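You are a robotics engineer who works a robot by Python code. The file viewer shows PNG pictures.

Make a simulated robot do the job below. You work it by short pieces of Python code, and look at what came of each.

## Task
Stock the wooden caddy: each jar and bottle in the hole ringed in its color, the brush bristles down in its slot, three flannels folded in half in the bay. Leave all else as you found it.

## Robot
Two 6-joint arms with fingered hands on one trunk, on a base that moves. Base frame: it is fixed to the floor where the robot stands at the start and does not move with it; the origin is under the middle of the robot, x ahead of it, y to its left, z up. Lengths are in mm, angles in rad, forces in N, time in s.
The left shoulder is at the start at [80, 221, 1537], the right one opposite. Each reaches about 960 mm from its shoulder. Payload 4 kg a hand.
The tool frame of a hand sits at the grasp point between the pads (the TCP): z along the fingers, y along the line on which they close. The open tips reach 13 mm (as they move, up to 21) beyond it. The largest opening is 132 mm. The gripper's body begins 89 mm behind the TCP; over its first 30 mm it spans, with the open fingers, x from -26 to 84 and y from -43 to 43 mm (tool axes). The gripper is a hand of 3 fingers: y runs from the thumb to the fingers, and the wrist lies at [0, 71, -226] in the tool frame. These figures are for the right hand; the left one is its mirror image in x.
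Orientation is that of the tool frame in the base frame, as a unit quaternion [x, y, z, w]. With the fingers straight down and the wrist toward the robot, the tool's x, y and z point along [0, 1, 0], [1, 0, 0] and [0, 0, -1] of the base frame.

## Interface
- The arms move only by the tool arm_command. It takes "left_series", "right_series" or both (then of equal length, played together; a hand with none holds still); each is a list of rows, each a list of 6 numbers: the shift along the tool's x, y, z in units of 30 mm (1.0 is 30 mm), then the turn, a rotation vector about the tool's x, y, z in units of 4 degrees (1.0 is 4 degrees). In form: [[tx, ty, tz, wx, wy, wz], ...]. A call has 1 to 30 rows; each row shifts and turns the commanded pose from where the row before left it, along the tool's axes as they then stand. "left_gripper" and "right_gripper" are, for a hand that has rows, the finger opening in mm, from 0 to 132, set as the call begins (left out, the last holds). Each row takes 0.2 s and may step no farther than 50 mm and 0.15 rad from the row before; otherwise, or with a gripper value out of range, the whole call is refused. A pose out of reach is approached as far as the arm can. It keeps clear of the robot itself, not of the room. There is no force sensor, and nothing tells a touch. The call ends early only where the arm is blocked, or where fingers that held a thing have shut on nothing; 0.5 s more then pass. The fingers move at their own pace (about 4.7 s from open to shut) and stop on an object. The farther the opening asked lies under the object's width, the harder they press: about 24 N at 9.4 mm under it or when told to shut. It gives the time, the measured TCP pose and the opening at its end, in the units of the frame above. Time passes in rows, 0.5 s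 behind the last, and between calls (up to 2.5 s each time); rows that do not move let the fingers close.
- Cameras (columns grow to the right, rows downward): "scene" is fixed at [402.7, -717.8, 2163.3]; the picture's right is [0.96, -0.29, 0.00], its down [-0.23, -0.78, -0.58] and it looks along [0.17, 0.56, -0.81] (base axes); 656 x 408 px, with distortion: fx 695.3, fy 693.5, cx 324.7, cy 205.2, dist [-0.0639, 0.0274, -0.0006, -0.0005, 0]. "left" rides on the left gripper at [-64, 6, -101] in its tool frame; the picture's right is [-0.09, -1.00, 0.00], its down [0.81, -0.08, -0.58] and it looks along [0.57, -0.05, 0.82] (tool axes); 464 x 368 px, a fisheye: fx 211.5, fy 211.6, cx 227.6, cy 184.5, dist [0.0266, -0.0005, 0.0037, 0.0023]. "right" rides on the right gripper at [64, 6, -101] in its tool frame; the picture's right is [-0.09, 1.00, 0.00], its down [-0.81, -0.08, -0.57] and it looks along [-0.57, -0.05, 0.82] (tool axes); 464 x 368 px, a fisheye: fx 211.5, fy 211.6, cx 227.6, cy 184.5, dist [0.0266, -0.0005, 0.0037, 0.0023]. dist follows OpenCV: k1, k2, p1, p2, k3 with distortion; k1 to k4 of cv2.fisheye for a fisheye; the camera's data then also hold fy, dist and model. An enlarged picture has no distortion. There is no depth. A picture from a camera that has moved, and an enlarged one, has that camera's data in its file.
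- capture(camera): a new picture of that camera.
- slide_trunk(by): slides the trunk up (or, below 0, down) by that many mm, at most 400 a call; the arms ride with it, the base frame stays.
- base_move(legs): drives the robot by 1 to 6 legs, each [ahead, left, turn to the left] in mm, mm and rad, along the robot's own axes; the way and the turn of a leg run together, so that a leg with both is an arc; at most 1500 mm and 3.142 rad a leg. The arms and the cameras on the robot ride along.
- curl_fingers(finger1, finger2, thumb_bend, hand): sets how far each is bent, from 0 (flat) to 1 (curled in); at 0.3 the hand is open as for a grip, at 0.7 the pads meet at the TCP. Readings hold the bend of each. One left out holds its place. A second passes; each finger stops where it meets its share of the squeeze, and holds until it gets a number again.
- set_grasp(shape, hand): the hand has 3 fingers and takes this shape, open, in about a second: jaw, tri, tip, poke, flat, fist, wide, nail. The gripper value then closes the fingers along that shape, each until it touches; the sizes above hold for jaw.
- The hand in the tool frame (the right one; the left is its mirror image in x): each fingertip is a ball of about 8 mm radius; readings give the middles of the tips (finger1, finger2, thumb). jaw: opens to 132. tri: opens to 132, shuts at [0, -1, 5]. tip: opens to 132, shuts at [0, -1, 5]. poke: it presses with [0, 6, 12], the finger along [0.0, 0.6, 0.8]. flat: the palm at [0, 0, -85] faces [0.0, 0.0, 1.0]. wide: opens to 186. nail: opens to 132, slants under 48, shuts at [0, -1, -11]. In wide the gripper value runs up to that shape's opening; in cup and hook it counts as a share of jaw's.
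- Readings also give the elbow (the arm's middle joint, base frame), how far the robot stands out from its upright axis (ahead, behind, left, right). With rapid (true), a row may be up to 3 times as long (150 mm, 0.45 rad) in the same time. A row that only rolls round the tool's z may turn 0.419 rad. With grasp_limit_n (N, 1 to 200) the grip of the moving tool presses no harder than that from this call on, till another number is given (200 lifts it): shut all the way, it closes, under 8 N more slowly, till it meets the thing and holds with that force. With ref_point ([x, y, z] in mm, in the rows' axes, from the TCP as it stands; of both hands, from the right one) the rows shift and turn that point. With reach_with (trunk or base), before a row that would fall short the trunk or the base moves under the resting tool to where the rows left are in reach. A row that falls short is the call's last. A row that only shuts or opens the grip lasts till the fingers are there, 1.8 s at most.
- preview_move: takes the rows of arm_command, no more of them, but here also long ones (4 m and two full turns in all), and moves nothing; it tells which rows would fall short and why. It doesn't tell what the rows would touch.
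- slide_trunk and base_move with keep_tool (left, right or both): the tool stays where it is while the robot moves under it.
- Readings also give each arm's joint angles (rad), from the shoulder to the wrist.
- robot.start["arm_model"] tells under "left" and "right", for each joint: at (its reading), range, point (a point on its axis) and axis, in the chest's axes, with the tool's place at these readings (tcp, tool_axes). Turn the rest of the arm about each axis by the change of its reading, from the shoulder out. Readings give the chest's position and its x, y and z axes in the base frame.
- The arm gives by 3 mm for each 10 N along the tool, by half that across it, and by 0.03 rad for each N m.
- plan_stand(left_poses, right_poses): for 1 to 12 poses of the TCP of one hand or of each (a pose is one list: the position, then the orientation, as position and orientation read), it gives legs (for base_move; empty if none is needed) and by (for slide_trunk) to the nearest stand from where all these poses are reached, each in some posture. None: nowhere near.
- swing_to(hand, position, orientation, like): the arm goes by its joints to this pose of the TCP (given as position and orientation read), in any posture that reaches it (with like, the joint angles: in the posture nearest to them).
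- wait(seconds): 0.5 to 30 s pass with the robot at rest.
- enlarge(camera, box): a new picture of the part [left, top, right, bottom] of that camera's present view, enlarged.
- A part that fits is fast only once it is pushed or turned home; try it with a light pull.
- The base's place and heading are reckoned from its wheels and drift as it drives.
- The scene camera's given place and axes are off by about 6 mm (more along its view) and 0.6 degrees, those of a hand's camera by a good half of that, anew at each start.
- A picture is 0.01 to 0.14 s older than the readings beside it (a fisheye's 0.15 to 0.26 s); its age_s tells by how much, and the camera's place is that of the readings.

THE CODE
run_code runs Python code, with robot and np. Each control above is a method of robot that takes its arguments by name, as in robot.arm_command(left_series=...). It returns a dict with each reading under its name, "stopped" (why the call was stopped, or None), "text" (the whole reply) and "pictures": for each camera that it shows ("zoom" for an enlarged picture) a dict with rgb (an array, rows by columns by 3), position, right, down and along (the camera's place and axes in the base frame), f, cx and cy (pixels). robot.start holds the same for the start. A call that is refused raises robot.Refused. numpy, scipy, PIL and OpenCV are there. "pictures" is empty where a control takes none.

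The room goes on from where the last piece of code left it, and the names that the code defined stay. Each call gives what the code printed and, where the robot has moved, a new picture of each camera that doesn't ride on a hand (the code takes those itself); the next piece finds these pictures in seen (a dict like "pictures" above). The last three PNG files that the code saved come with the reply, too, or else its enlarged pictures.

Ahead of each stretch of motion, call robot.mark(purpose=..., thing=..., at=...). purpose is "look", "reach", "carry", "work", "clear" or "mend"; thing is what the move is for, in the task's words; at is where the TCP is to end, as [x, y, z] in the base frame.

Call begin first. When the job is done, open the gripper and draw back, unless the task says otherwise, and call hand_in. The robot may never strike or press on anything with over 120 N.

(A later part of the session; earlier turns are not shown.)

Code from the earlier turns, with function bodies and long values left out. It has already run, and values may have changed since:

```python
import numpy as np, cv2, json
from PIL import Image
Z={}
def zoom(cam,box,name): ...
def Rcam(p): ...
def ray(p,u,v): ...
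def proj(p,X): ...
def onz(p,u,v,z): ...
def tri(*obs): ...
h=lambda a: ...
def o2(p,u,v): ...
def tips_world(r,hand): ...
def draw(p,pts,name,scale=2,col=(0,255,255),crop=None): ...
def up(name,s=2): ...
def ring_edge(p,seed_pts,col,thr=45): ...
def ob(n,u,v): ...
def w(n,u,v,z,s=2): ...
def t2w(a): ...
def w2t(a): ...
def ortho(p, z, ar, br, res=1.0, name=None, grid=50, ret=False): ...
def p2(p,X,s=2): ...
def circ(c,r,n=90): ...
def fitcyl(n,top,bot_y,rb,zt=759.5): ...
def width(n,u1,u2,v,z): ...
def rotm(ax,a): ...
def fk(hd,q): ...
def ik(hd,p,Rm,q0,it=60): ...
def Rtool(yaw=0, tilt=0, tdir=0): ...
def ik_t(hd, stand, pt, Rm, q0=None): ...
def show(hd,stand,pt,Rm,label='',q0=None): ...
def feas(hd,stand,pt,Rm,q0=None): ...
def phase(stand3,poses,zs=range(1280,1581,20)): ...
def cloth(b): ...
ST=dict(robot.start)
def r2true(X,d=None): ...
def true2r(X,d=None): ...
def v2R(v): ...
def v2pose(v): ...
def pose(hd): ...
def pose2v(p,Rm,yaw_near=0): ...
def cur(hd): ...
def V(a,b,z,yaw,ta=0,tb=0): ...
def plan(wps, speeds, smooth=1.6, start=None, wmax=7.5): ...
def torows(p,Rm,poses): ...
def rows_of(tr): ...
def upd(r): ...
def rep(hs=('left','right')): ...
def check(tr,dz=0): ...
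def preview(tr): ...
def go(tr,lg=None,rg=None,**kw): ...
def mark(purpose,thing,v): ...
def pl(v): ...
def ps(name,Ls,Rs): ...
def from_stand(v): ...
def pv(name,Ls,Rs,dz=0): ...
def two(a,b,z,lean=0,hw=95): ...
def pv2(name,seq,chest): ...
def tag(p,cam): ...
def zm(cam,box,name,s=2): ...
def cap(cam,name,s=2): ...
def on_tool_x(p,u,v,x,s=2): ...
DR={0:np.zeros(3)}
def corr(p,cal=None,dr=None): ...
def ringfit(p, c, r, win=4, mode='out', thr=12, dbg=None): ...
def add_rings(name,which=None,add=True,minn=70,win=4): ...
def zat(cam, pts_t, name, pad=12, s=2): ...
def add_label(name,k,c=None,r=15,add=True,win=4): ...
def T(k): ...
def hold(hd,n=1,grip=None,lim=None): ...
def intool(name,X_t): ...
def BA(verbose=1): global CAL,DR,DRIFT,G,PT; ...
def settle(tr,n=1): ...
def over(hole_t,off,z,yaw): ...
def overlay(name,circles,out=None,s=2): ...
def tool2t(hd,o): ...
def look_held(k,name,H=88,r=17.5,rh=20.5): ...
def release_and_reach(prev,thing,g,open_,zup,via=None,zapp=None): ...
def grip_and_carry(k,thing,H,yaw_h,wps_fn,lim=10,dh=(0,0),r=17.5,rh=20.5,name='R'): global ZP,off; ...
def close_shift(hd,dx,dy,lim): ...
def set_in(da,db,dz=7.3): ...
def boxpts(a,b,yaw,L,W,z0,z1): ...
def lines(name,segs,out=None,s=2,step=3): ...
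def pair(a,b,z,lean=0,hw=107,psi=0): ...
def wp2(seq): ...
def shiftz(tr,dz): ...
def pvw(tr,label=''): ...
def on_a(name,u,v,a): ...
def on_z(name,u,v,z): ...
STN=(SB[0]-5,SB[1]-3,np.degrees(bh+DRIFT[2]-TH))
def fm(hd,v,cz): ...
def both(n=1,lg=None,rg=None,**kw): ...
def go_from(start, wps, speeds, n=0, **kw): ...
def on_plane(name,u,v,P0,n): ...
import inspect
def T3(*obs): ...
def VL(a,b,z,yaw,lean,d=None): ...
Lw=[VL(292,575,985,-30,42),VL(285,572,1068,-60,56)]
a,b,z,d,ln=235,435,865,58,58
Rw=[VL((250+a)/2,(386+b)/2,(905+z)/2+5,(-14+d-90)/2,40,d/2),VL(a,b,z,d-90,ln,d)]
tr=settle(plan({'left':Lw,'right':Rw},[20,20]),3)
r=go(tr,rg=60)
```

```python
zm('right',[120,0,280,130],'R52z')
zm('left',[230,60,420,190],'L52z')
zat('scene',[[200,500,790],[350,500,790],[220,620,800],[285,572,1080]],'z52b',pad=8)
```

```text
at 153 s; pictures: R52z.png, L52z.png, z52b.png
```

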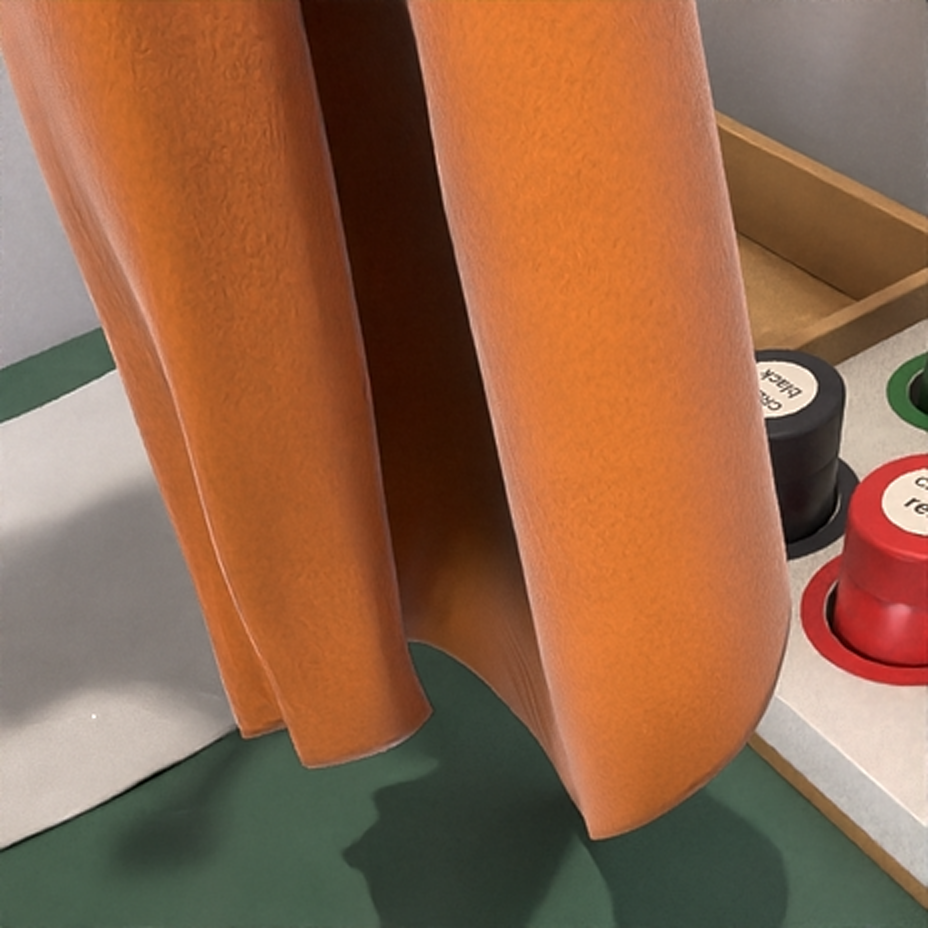

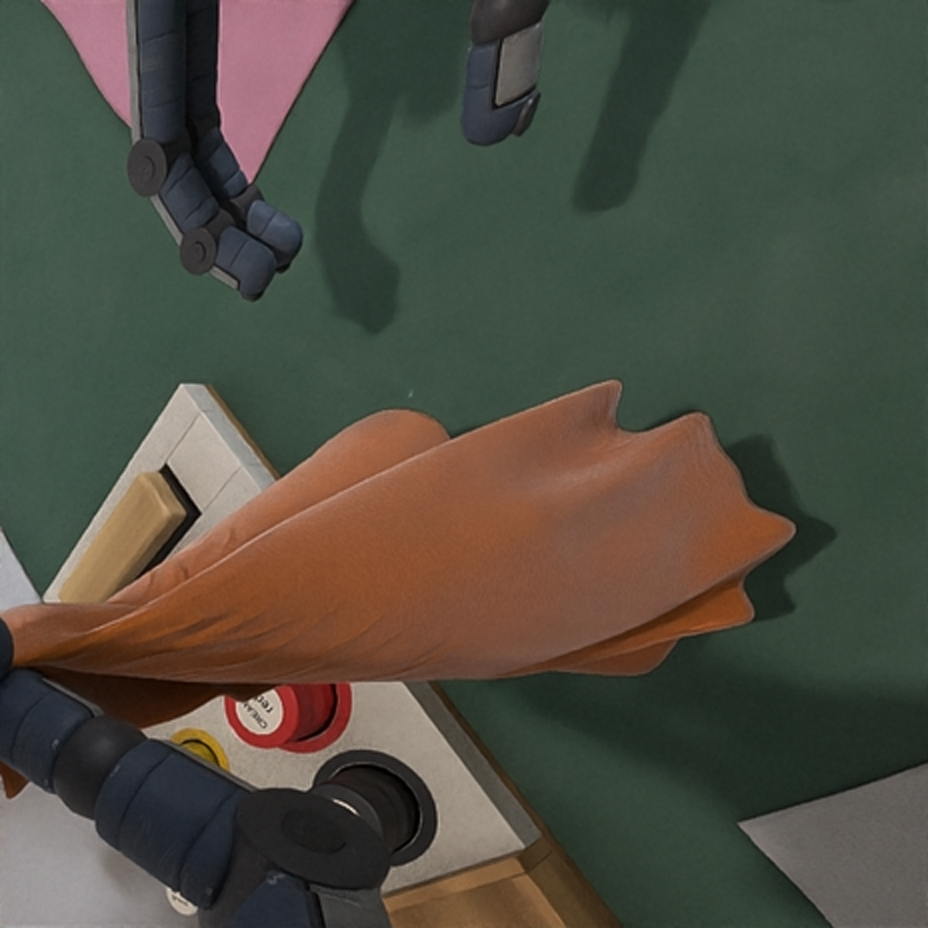

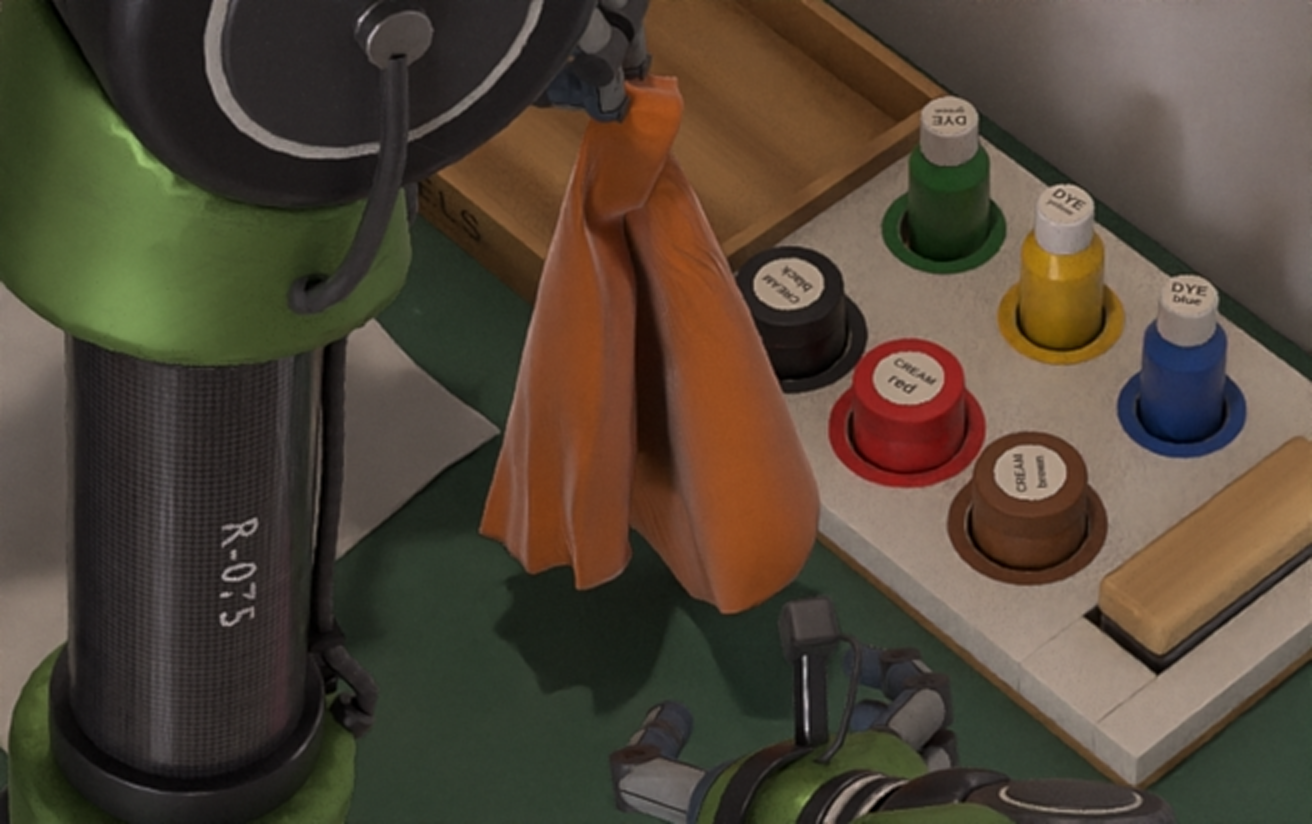

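```python
print('A',T3(('R52z',305,767),('z52b',580,590)),T3(('R52z',305,767),('z52b',580,590),('L52z',705,415)))
print('B',T3(('R52z',432,712),('z52b',628,562)),T3(('R52z',432,712),('z52b',628,562),('L52z',617,382)))
print('C',T3(('R52z',243,737),('z52b',480,532)),T3(('R52z',243,737),('z52b',530,572)),T3(('z52b',480,532),('L52z',795,530)))
print('D',T3(('R52z',592,838),('z52b',722,612)))
print('E',T3(('R52z',750,740),('z52b',800,572)),T3(('R52z',790,620),('z52b',820,510)))
print('F',T3(('R52z',410,642),('z52b',632,520)))
for n,X in dict(A=[252,545,830]).items(): pass
```

```text
A (array([229., 542., 850.]), [0.7, 0.7]) (array([231., 560., 832.]), [3.1, 8.6, 7.3])
B (array([257., 544., 844.]), [2.4, 2.4]) (array([246., 540., 849.]), [11.0, 5.2, 16.1])
C (array([228., 609., 819.]), [5.7, 5.7]) (array([223., 566., 845.]), [0.3, 0.3]) (array([229., 606., 830.]), [0.6, 0.6])
D (array([274., 508., 828.]), [0.5, 0.5])
E (array([286., 472., 873.]), [1.0, 1.0]) (array([316., 496., 866.]), [0.7, 0.7])
F (array([261., 547., 861.]), [0.8, 0.8])
at 153 s; pictures: none, as the robot has not moved
```

```python
zm('right',[120,0,280,130],'R53z')
zm('left',[230,60,420,190],'L53z')
zat('scene',[[200,500,790],[350,500,790],[220,620,800],[285,572,1080]],'z53b',pad=8)
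print([Z[n].get('age_s') for n in ('R52z','L52z','z52b','R53z','L53z','z53b')])
```

```text
[0.21, 0.224, 0.031, 0.21, 0.224, 0.031]
at 153 s; pictures: R53z.png, L53z.png, z53b.png
```

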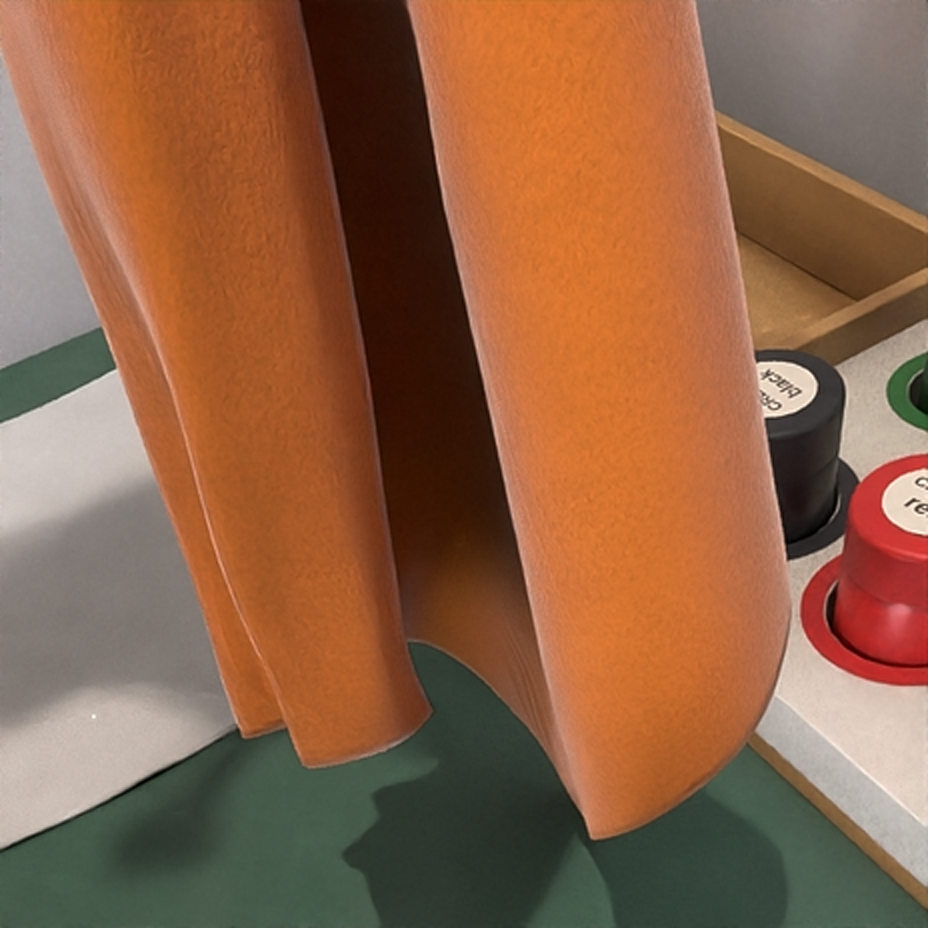

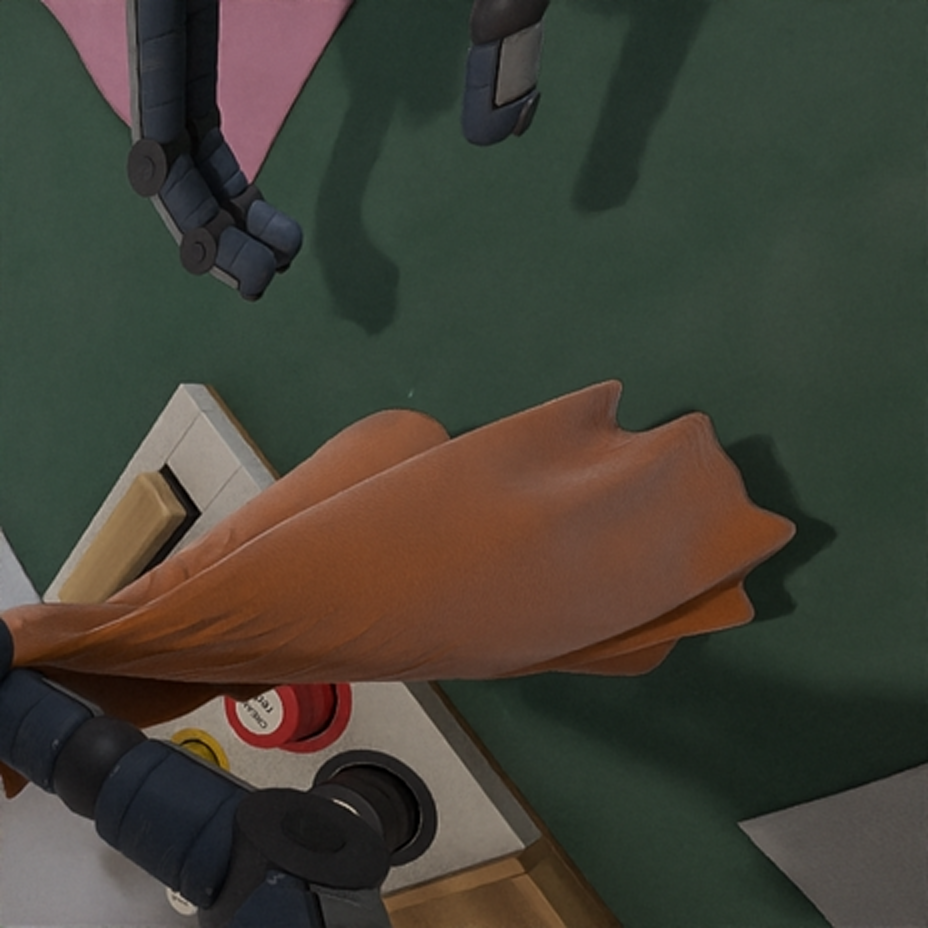

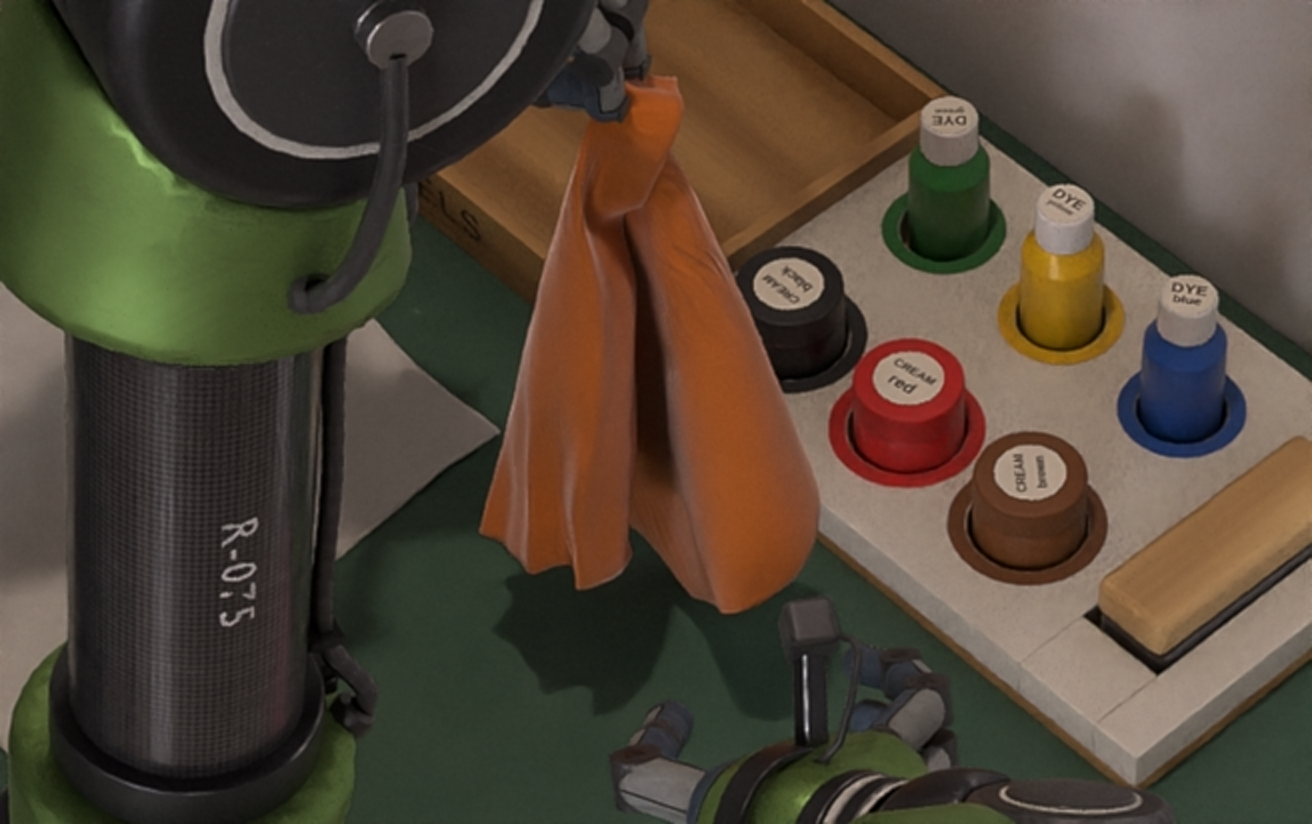

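```python
print('L50',[on_z('L50',u,v,762).round(0)[:2] for u,v in [(407,275),(398,180),(393,40),(735,413)]])
print('R50',[on_z('R50',u,v,762).round(0)[:2] for u,v in [(513,285),(530,180),(555,0),(210,415)]])
print(list(Z.keys())[-75:])
for cz in (1532,1580):
  print('chest',cz)
  for (a,b) in ((285,572),(285,520),(230,560),(320,540),(230,500)):
    print((a,b),' L',['y%d/l%d:%.2f'%(yaw,ln,fm('left',VL(a,b,1045,yaw,ln),cz)[0]) for yaw in (-115,-130) for ln in (30,45,56)],
     ' R',['d%d/l%d:%.2f'%(d,ln,fm('right',VL(a-35,b+10,845,d-90,ln,d),cz)[0]) for d in (80,95) for ln in (55,70)])
```

```text
L50 [array([300., 550.]), array([297., 522.]), array([292., 485.]), array([176., 624.])]
R50 [array([244., 390.]), array([259., 417.]), array([283., 458.]), array([118., 389.])]
['s30', 'L31', 'R31', 's31', 'L32', 's32', 'R32', 'L33', 'R33', 's33', 'R34', 'L34', 's34', 's35', 'L36', 'R36', 's36', 's37', 'R37', 's37l', 's38', 'R38', 'L38', 'L39', 'R39', 's39', 'L40', 'R40', 's40', 'L41', 'R41', 's41', 'L42', 's42', 'L43', 'R43', 's43', 'L44', 'R44', 's44', 's45', 'R45', 'L45', 'L46', 'R46', 's46', 'L47', 'R47', 's47', 'L48', 'R48', 's48', 'L49', 'R49', 's49', 'z49', 'L50', 'R50', 'L51', 'R51', 'z51', 'L51z', 'R51z', 'z51b', 'L51y', 'R51y', 'L52', 'R52', 'z52', 'R52z', 'L52z', 'z52b', 'R53z', 'L53z', 'z53b']
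chest 1532
(285, 572)  L ['y-115/l30:-0.01', 'y-115/l45:0.02', 'y-115/l56:0.03', 'y-130/l30:0.04', 'y-130/l45:0.01', 'y-130/l56:-0.02']  R ['d80/l55:0.37', 'd80/l70:0.28', 'd95/l55:0.20', 'd95/l70:0.17']
(285, 520)  L ['y-115/l30:-0.03', 'y-115/l45:0.03', 'y-115/l56:0.07', 'y-130/l30:0.03', 'y-130/l45:0.02', 'y-130/l56:0.02']  R ['d80/l55:0.25', 'd80/l70:0.22', 'd95/l55:0.10', 'd95/l70:0.12']
(230, 560)  L ['y-115/l30:-0.03', 'y-115/l45:0.02', 'y-115/l56:0.04', 'y-130/l30:0.02', 'y-130/l45:0.00', 'y-130/l56:-0.03']  R ['d80/l55:0.39', 'd80/l70:0.34', 'd95/l55:0.19', 'd95/l70:0.17']
(320, 540)  L ['y-115/l30:0.00', 'y-115/l45:0.04', 'y-115/l56:0.06', 'y-130/l30:0.05', 'y-130/l45:0.03', 'y-130/l56:0.02']  R ['d80/l55:0.29', 'd80/l70:0.23', 'd95/l55:0.15', 'd95/l70:-0.02']
(230, 500)  L ['y-115/l30:-0.08', 'y-115/l45:0.04', 'y-115/l56:0.09', 'y-130/l30:-0.01', 'y-130/l45:0.02', 'y-130/l56:0.03']  R ['d80/l55:0.22', 'd80/l70:0.17', 'd95/l55:0.06', 'd95/l70:0.04']
chest 1580
(285, 572)  L ['y-115/l30:0.14', 'y-115/l45:0.16', 'y-115/l56:0.16', 'y-130/l30:0.18', 'y-130/l45:0.14', 'y-130/l56:0.12']  R ['d80/l55:0.27', 'd80/l70:-0.02', 'd95/l55:0.18', 'd95/l70:-0.14']
(285, 520)  L ['y-115/l30:0.12', 'y-115/l45:0.17', 'y-115/l56:0.20', 'y-130/l30:0.16', 'y-130/l45:0.16', 'y-130/l56:0.15']  R ['d80/l55:0.29', 'd80/l70:-0.01', 'd95/l55:0.21', 'd95/l70:-0.13']
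(230, 560)  L ['y-115/l30:0.12', 'y-115/l45:0.17', 'y-115/l56:0.18', 'y-130/l30:0.16', 'y-130/l45:0.14', 'y-130/l56:0.12']  R ['d80/l55:0.34', 'd80/l70:0.20', 'd95/l55:0.28', 'd95/l70:-0.02']
(320, 540)  L ['y-115/l30:0.14', 'y-115/l45:0.17', 'y-115/l56:0.19', 'y-130/l30:0.19', 'y-130/l45:0.17', 'y-130/l56:0.16']  R ['d80/l55:0.23', 'd80/l70:-0.07', 'd95/l55:-0.01', 'd95/l70:-0.20']
(230, 500)  L ['y-115/l30:0.09', 'y-115/l45:0.18', 'y-115/l56:0.22', 'y-130/l30:0.14', 'y-130/l45:0.16', 'y-130/l56:0.16']  R ['d80/l55:0.32', 'd80/l70:0.21', 'd95/l55:0.19', 'd95/l70:-0.01']
at 153 s; pictures: none, as the robot has not moved
```

```python
def pj(n,X): return (proj(corr(Z[n]),t2w(np.atleast_2d(np.array(X,float))))[0]*2+0.5).round(0)
for k,X in dict(A=(229,542,850),B=(257,544,844),C1=(223,566,845),C=(229,606,830),D=(274,508,828),F=(261,547,861)).items():
    print(k,[ (n,pj(n,X)) for n in ('R52z','L52z','z52b')])
print(T3(('R52z',305,767),('z52b',580,590),('L52z',617,382)))
print(T3(('R52z',243,737),('z52b',530,572),('L52z',705,415)))
# top view of silhouettes
im=Image.fromarray(Z['R53z']['rgb']).crop((90,270,260,430)).resize((1020,960),Image.BICUBIC);im.save('c1.png')
zm('right',[145,70,200,110],'R53y')
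zat('scene',[[215,535,845],[270,535,845],[225,600,835],[260,545,900]],'z53y',pad=6)
```

```text
A [('R52z', array([304., 770.])), ('L52z', array([619., 374.])), ('z52b', array([580., 588.]))]
B [('R52z', array([427., 724.])), ('L52z', array([534., 456.])), ('z52b', array([630., 557.]))]
C1 [('R52z', array([243., 736.])), ('L52z', array([708., 413.])), ('z52b', array([530., 570.]))]
C [('R52z', array([230., 682.])), ('L52z', array([799., 531.])), ('z52b', array([481., 531.]))]
D [('R52z', array([593., 840.])), ('L52z', array([443., 424.])), ('z52b', array([723., 610.]))]
F [('R52z', array([411., 636.])), ('L52z', array([506., 473.])), ('z52b', array([631., 521.]))]
(array([230., 543., 849.]), [0.8, 1.0, 0.8])
(array([223., 566., 845.]), [0.3, 0.5, 0.6])
at 153 s; pictures: c1.png, R53y.png, z53y.png
```

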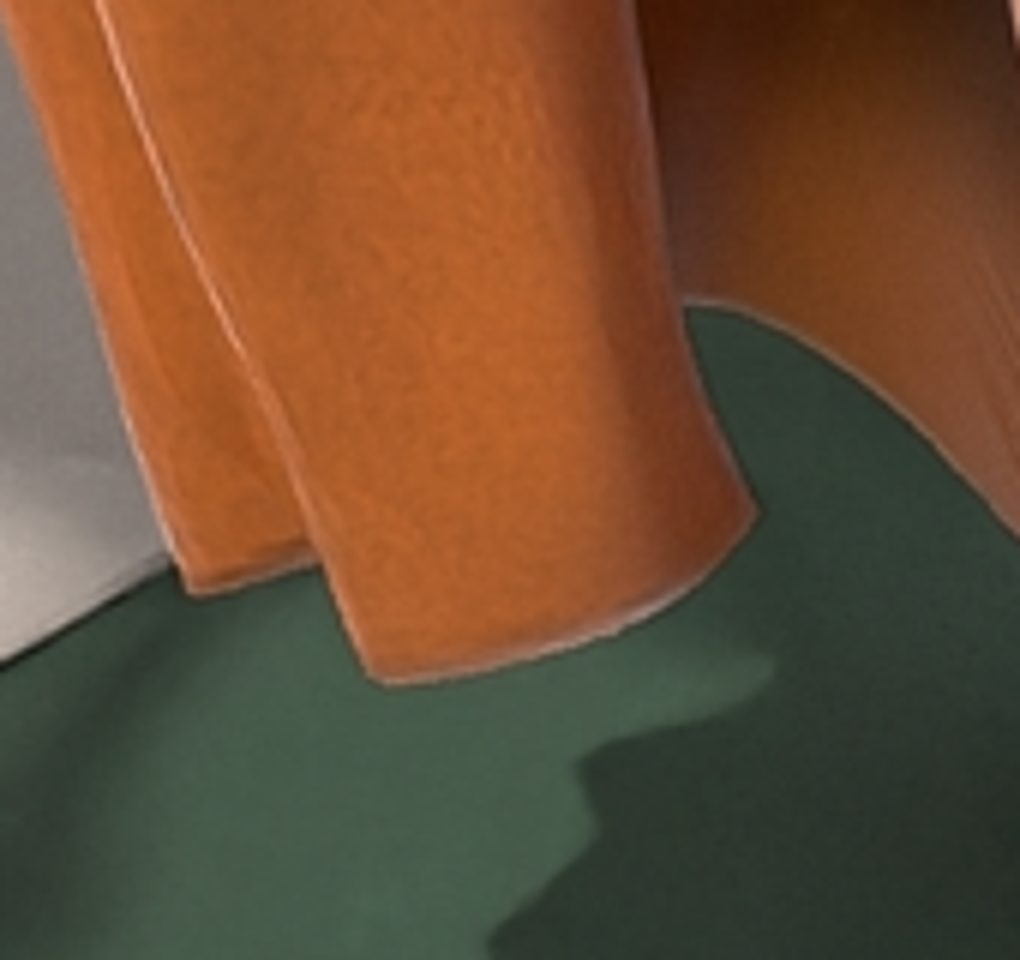

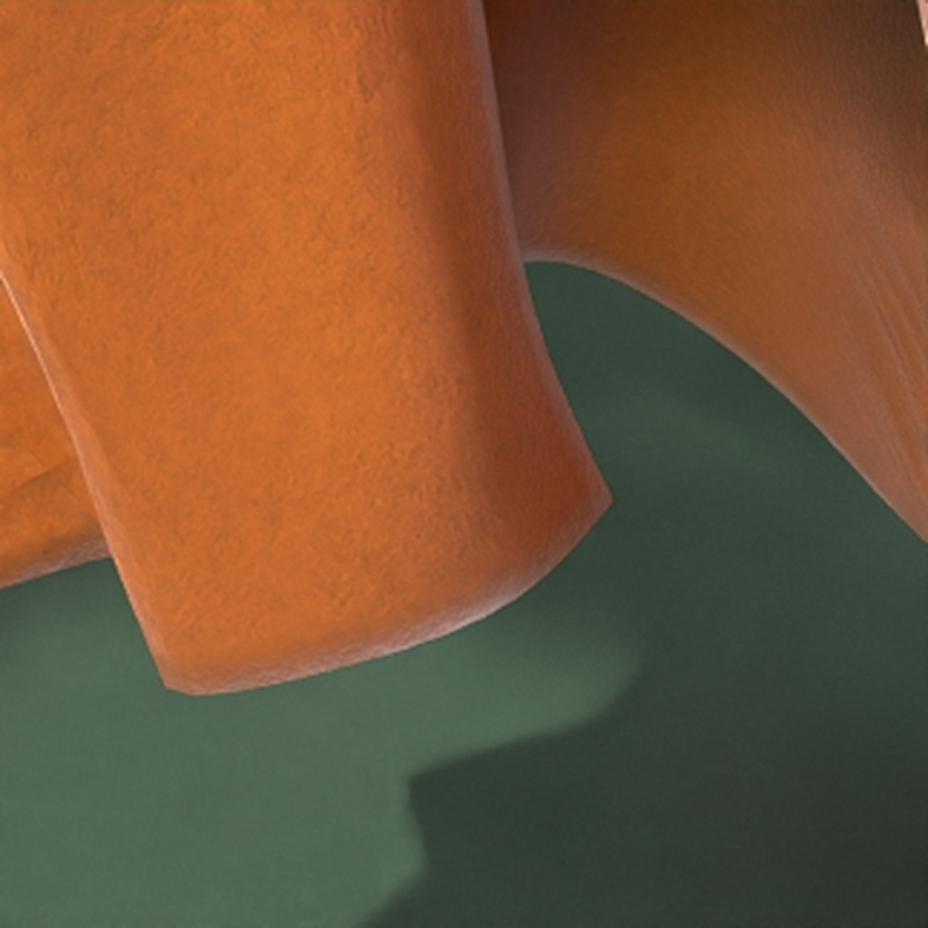

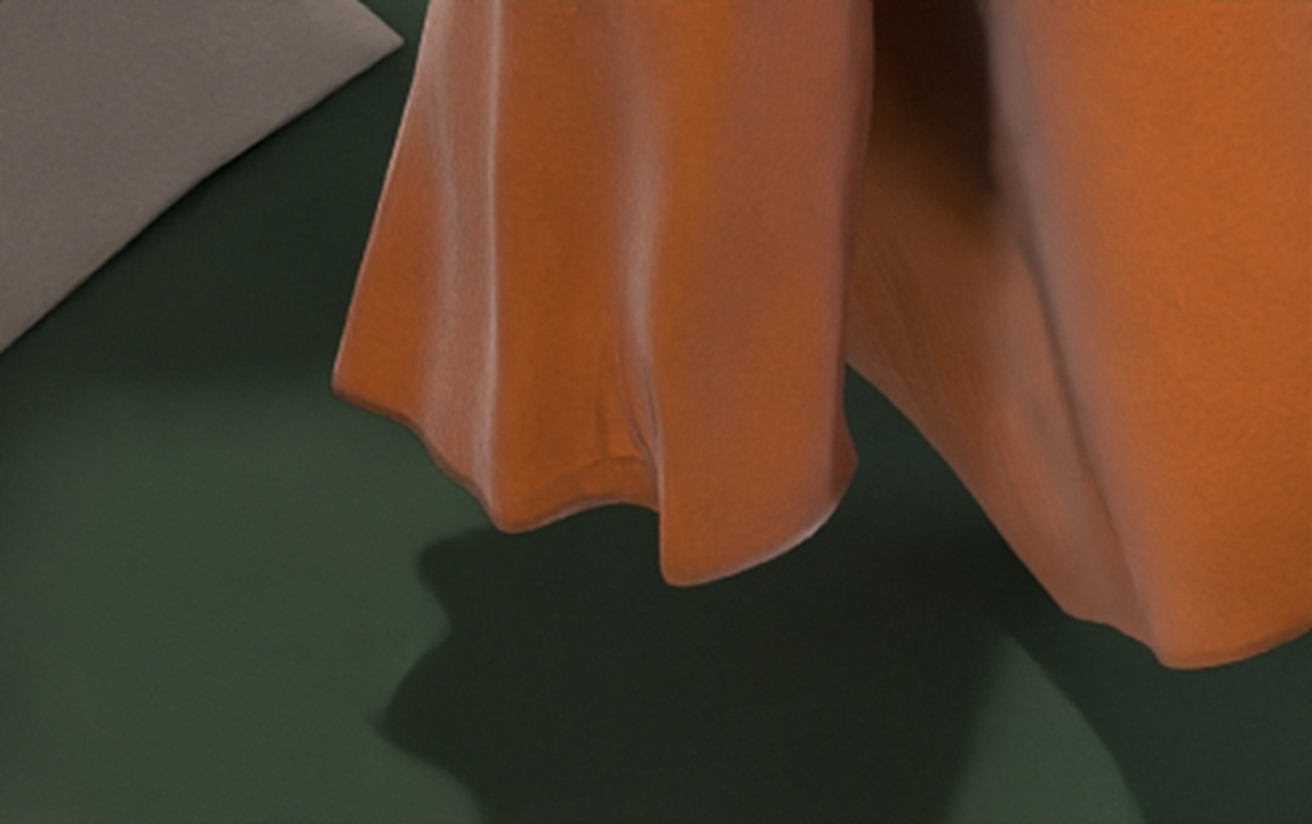

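```python
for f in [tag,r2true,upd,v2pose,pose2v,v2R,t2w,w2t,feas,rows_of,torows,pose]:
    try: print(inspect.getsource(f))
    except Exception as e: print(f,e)
print(DR,STN)
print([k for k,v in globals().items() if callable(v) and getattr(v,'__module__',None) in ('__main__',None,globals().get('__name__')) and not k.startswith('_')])
print({k:v for k,v in ST.items() if k not in('text','pictures')})
print('B',T3(('R53y',612,500),('z53y',858,462)),'Bm',T3(('R53y',500,610),('z53y',815,533)),'A',T3(('R53y',180,693),('z53y',672,585)))
```

```text
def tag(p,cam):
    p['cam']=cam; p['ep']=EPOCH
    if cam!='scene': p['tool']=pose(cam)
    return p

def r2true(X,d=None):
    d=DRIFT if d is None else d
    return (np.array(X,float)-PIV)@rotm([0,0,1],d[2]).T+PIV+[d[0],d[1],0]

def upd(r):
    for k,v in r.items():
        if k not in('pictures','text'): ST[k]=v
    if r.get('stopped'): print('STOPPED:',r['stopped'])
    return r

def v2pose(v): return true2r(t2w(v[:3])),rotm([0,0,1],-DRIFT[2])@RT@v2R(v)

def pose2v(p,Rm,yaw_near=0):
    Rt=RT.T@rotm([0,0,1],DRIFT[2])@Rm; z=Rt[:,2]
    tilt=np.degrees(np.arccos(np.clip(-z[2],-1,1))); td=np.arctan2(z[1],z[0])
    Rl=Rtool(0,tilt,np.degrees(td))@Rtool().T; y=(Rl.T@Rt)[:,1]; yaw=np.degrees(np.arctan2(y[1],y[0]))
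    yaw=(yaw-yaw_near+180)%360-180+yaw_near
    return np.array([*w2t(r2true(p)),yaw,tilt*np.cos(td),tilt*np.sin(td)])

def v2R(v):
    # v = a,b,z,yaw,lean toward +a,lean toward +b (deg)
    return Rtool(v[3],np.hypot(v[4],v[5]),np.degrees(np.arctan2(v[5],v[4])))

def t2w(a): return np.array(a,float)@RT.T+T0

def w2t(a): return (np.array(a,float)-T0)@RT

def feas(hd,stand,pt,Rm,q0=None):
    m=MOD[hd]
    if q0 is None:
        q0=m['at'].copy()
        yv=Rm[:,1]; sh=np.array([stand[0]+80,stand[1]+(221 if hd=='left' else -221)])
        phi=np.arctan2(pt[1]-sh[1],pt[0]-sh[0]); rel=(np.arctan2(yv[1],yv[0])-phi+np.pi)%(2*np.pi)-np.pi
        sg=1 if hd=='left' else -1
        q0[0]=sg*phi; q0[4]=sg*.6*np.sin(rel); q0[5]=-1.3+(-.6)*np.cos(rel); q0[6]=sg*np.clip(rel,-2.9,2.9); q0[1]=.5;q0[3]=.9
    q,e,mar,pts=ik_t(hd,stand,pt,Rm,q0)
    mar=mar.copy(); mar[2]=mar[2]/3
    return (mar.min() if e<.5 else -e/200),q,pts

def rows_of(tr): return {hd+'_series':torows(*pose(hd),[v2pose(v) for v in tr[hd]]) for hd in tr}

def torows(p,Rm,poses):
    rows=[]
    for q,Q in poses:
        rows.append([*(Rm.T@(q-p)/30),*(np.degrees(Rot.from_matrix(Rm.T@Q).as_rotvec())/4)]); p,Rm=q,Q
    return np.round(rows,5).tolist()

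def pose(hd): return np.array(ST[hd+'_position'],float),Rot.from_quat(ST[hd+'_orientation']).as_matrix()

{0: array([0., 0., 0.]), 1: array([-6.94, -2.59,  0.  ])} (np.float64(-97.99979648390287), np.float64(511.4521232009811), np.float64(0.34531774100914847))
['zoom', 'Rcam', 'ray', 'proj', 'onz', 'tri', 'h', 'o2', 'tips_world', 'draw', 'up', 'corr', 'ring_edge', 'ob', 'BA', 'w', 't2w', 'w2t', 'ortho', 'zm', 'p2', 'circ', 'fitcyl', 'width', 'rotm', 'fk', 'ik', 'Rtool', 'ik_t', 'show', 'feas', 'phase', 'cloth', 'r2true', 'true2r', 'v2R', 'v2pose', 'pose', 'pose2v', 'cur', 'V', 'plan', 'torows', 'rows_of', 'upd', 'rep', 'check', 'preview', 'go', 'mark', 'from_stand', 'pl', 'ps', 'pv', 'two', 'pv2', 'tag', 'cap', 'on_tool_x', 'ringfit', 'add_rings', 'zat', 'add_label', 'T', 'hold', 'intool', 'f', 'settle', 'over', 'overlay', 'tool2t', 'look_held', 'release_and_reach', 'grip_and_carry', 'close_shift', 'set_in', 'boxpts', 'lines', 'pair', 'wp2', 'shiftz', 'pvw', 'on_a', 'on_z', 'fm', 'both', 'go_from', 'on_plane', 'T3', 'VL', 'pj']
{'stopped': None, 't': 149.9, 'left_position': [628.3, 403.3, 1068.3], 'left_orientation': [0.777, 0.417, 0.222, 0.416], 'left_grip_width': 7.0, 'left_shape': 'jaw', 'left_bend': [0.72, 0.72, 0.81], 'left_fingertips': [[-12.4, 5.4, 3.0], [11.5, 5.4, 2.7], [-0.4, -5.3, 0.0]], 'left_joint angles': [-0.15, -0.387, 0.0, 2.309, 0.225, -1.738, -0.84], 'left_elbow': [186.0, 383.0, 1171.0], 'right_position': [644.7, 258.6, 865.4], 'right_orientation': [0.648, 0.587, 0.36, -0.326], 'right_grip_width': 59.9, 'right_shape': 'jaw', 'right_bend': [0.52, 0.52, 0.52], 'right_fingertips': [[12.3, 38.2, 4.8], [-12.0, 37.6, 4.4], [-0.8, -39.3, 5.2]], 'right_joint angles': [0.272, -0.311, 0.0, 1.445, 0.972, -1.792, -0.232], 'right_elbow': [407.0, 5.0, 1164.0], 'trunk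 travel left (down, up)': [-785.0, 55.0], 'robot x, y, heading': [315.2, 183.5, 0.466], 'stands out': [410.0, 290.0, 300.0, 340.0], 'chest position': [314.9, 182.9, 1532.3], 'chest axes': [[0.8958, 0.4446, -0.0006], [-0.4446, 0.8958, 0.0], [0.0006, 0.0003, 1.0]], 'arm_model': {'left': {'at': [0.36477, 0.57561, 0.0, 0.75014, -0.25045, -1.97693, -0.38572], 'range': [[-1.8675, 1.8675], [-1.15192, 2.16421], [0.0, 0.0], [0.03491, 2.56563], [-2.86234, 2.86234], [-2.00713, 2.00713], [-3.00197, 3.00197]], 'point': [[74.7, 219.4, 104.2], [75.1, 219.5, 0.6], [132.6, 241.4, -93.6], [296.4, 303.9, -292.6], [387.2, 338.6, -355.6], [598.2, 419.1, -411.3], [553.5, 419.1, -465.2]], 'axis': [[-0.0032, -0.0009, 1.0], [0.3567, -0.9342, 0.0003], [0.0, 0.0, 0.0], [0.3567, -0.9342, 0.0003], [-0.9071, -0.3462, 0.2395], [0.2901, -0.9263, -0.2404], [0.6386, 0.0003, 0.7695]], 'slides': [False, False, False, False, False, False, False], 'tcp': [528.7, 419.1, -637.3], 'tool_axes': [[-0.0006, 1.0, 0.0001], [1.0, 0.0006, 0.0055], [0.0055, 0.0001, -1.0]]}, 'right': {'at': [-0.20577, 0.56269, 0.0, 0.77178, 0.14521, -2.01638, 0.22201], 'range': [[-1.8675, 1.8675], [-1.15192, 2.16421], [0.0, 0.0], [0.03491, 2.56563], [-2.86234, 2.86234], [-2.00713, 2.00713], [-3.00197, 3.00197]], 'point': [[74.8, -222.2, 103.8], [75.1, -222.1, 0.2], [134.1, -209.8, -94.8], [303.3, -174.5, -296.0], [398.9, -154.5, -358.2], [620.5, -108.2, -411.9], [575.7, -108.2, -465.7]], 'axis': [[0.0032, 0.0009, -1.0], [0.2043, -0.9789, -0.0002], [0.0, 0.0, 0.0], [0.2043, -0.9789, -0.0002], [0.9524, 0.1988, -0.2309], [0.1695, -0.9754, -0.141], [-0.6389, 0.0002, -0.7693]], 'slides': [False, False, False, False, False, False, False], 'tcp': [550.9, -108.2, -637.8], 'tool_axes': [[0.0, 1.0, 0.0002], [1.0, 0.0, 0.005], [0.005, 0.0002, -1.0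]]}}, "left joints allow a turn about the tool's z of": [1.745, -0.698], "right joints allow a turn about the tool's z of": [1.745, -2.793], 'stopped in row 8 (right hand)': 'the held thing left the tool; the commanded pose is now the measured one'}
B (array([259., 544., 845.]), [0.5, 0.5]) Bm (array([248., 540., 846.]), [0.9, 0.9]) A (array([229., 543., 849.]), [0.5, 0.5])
at 153 s; pictures: none, as the robot has not moved
```

```python
names=[n for n in Z if n[0] in 'LR' and n[1:].isdigit() and 26<=int(n[1:])<=40]
for n in names:
    p=Z[n]; print(n,pose2v(*p['tool']).round(0) if 'tool' in p else None)
```

```text
L27 [179. 605. 790.  -4.  -0.  -0.]
R27 [166. 392. 789.  -4.  -0.   0.]
L28 [180. 605. 775.  -4.   0.   0.]
R28 [166. 392. 775.  -4.   0.  -0.]
L29 [180. 605. 772.  -4.   0.   0.]
R29 [166. 392. 772.  -4.  -0.   0.]
L30 [180. 605. 772.  -4.   0.   0.]
R30 [166. 392. 772.  -4.  -0.   0.]
L31 [186. 605. 830.  -4.  10.  -1.]
R31 [171. 391. 830.  -4.  10.  -1.]
L32 [186. 605. 830.  -4.  10.  -1.]
R32 [171. 391. 830.  -4.  10.  -1.]
L33 [263. 627. 935.  -2.  33.  -1.]
R33 [256. 412. 935.  -2.  33.  -1.]
R34 [256. 412. 935.  -2.  33.  -1.]
L34 [263. 627. 935.  -2.  33.  -1.]
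L36 [143. 607. 784.  -2.   5.  -0.]
R36 [136. 392. 783.  -2.   5.  -0.]
R37 [136. 392. 783.  -2.   5.  -0.]
R38 [108. 390. 781.  -2.   5.  -0.]
L38 [143. 607. 784.  -2.   5.  -1.]
L39 [246. 607. 789.  -5.  -0.   0.]
R39 [226. 371. 790.  -5.  -0.   0.]
L40 [250. 608. 776.  -5.   0.  -0.]
R40 [231. 371. 775.  -5.  -0.   0.]
at 153 s; pictures: none, as the robot has not moved
```

```python
def tile(names,file,cols=2,s=1.5):
    ims=[Image.fromarray(Z[n]['rgb']) for n in names]; w_,h_=int(464*s),int(368*s)
    rows=(len(ims)+cols-1)//cols; out=Image.new('RGB',(w_*cols,h_*rows))
    for i,im in enumerate(ims): out.paste(im.resize((w_,h_),Image.BICUBIC),((i%cols)*w_,(i//cols)*h_))
    out.save(file)
tile(['L28','R28','L29','R29'],'t1.png');tile(['L30','R30','L31','R31'],'t2.png');tile(['L33','R33','L36','R36'],'t3.png')
```

```text
at 153 s; pictures: t1.png, t2.png, t3.png
```

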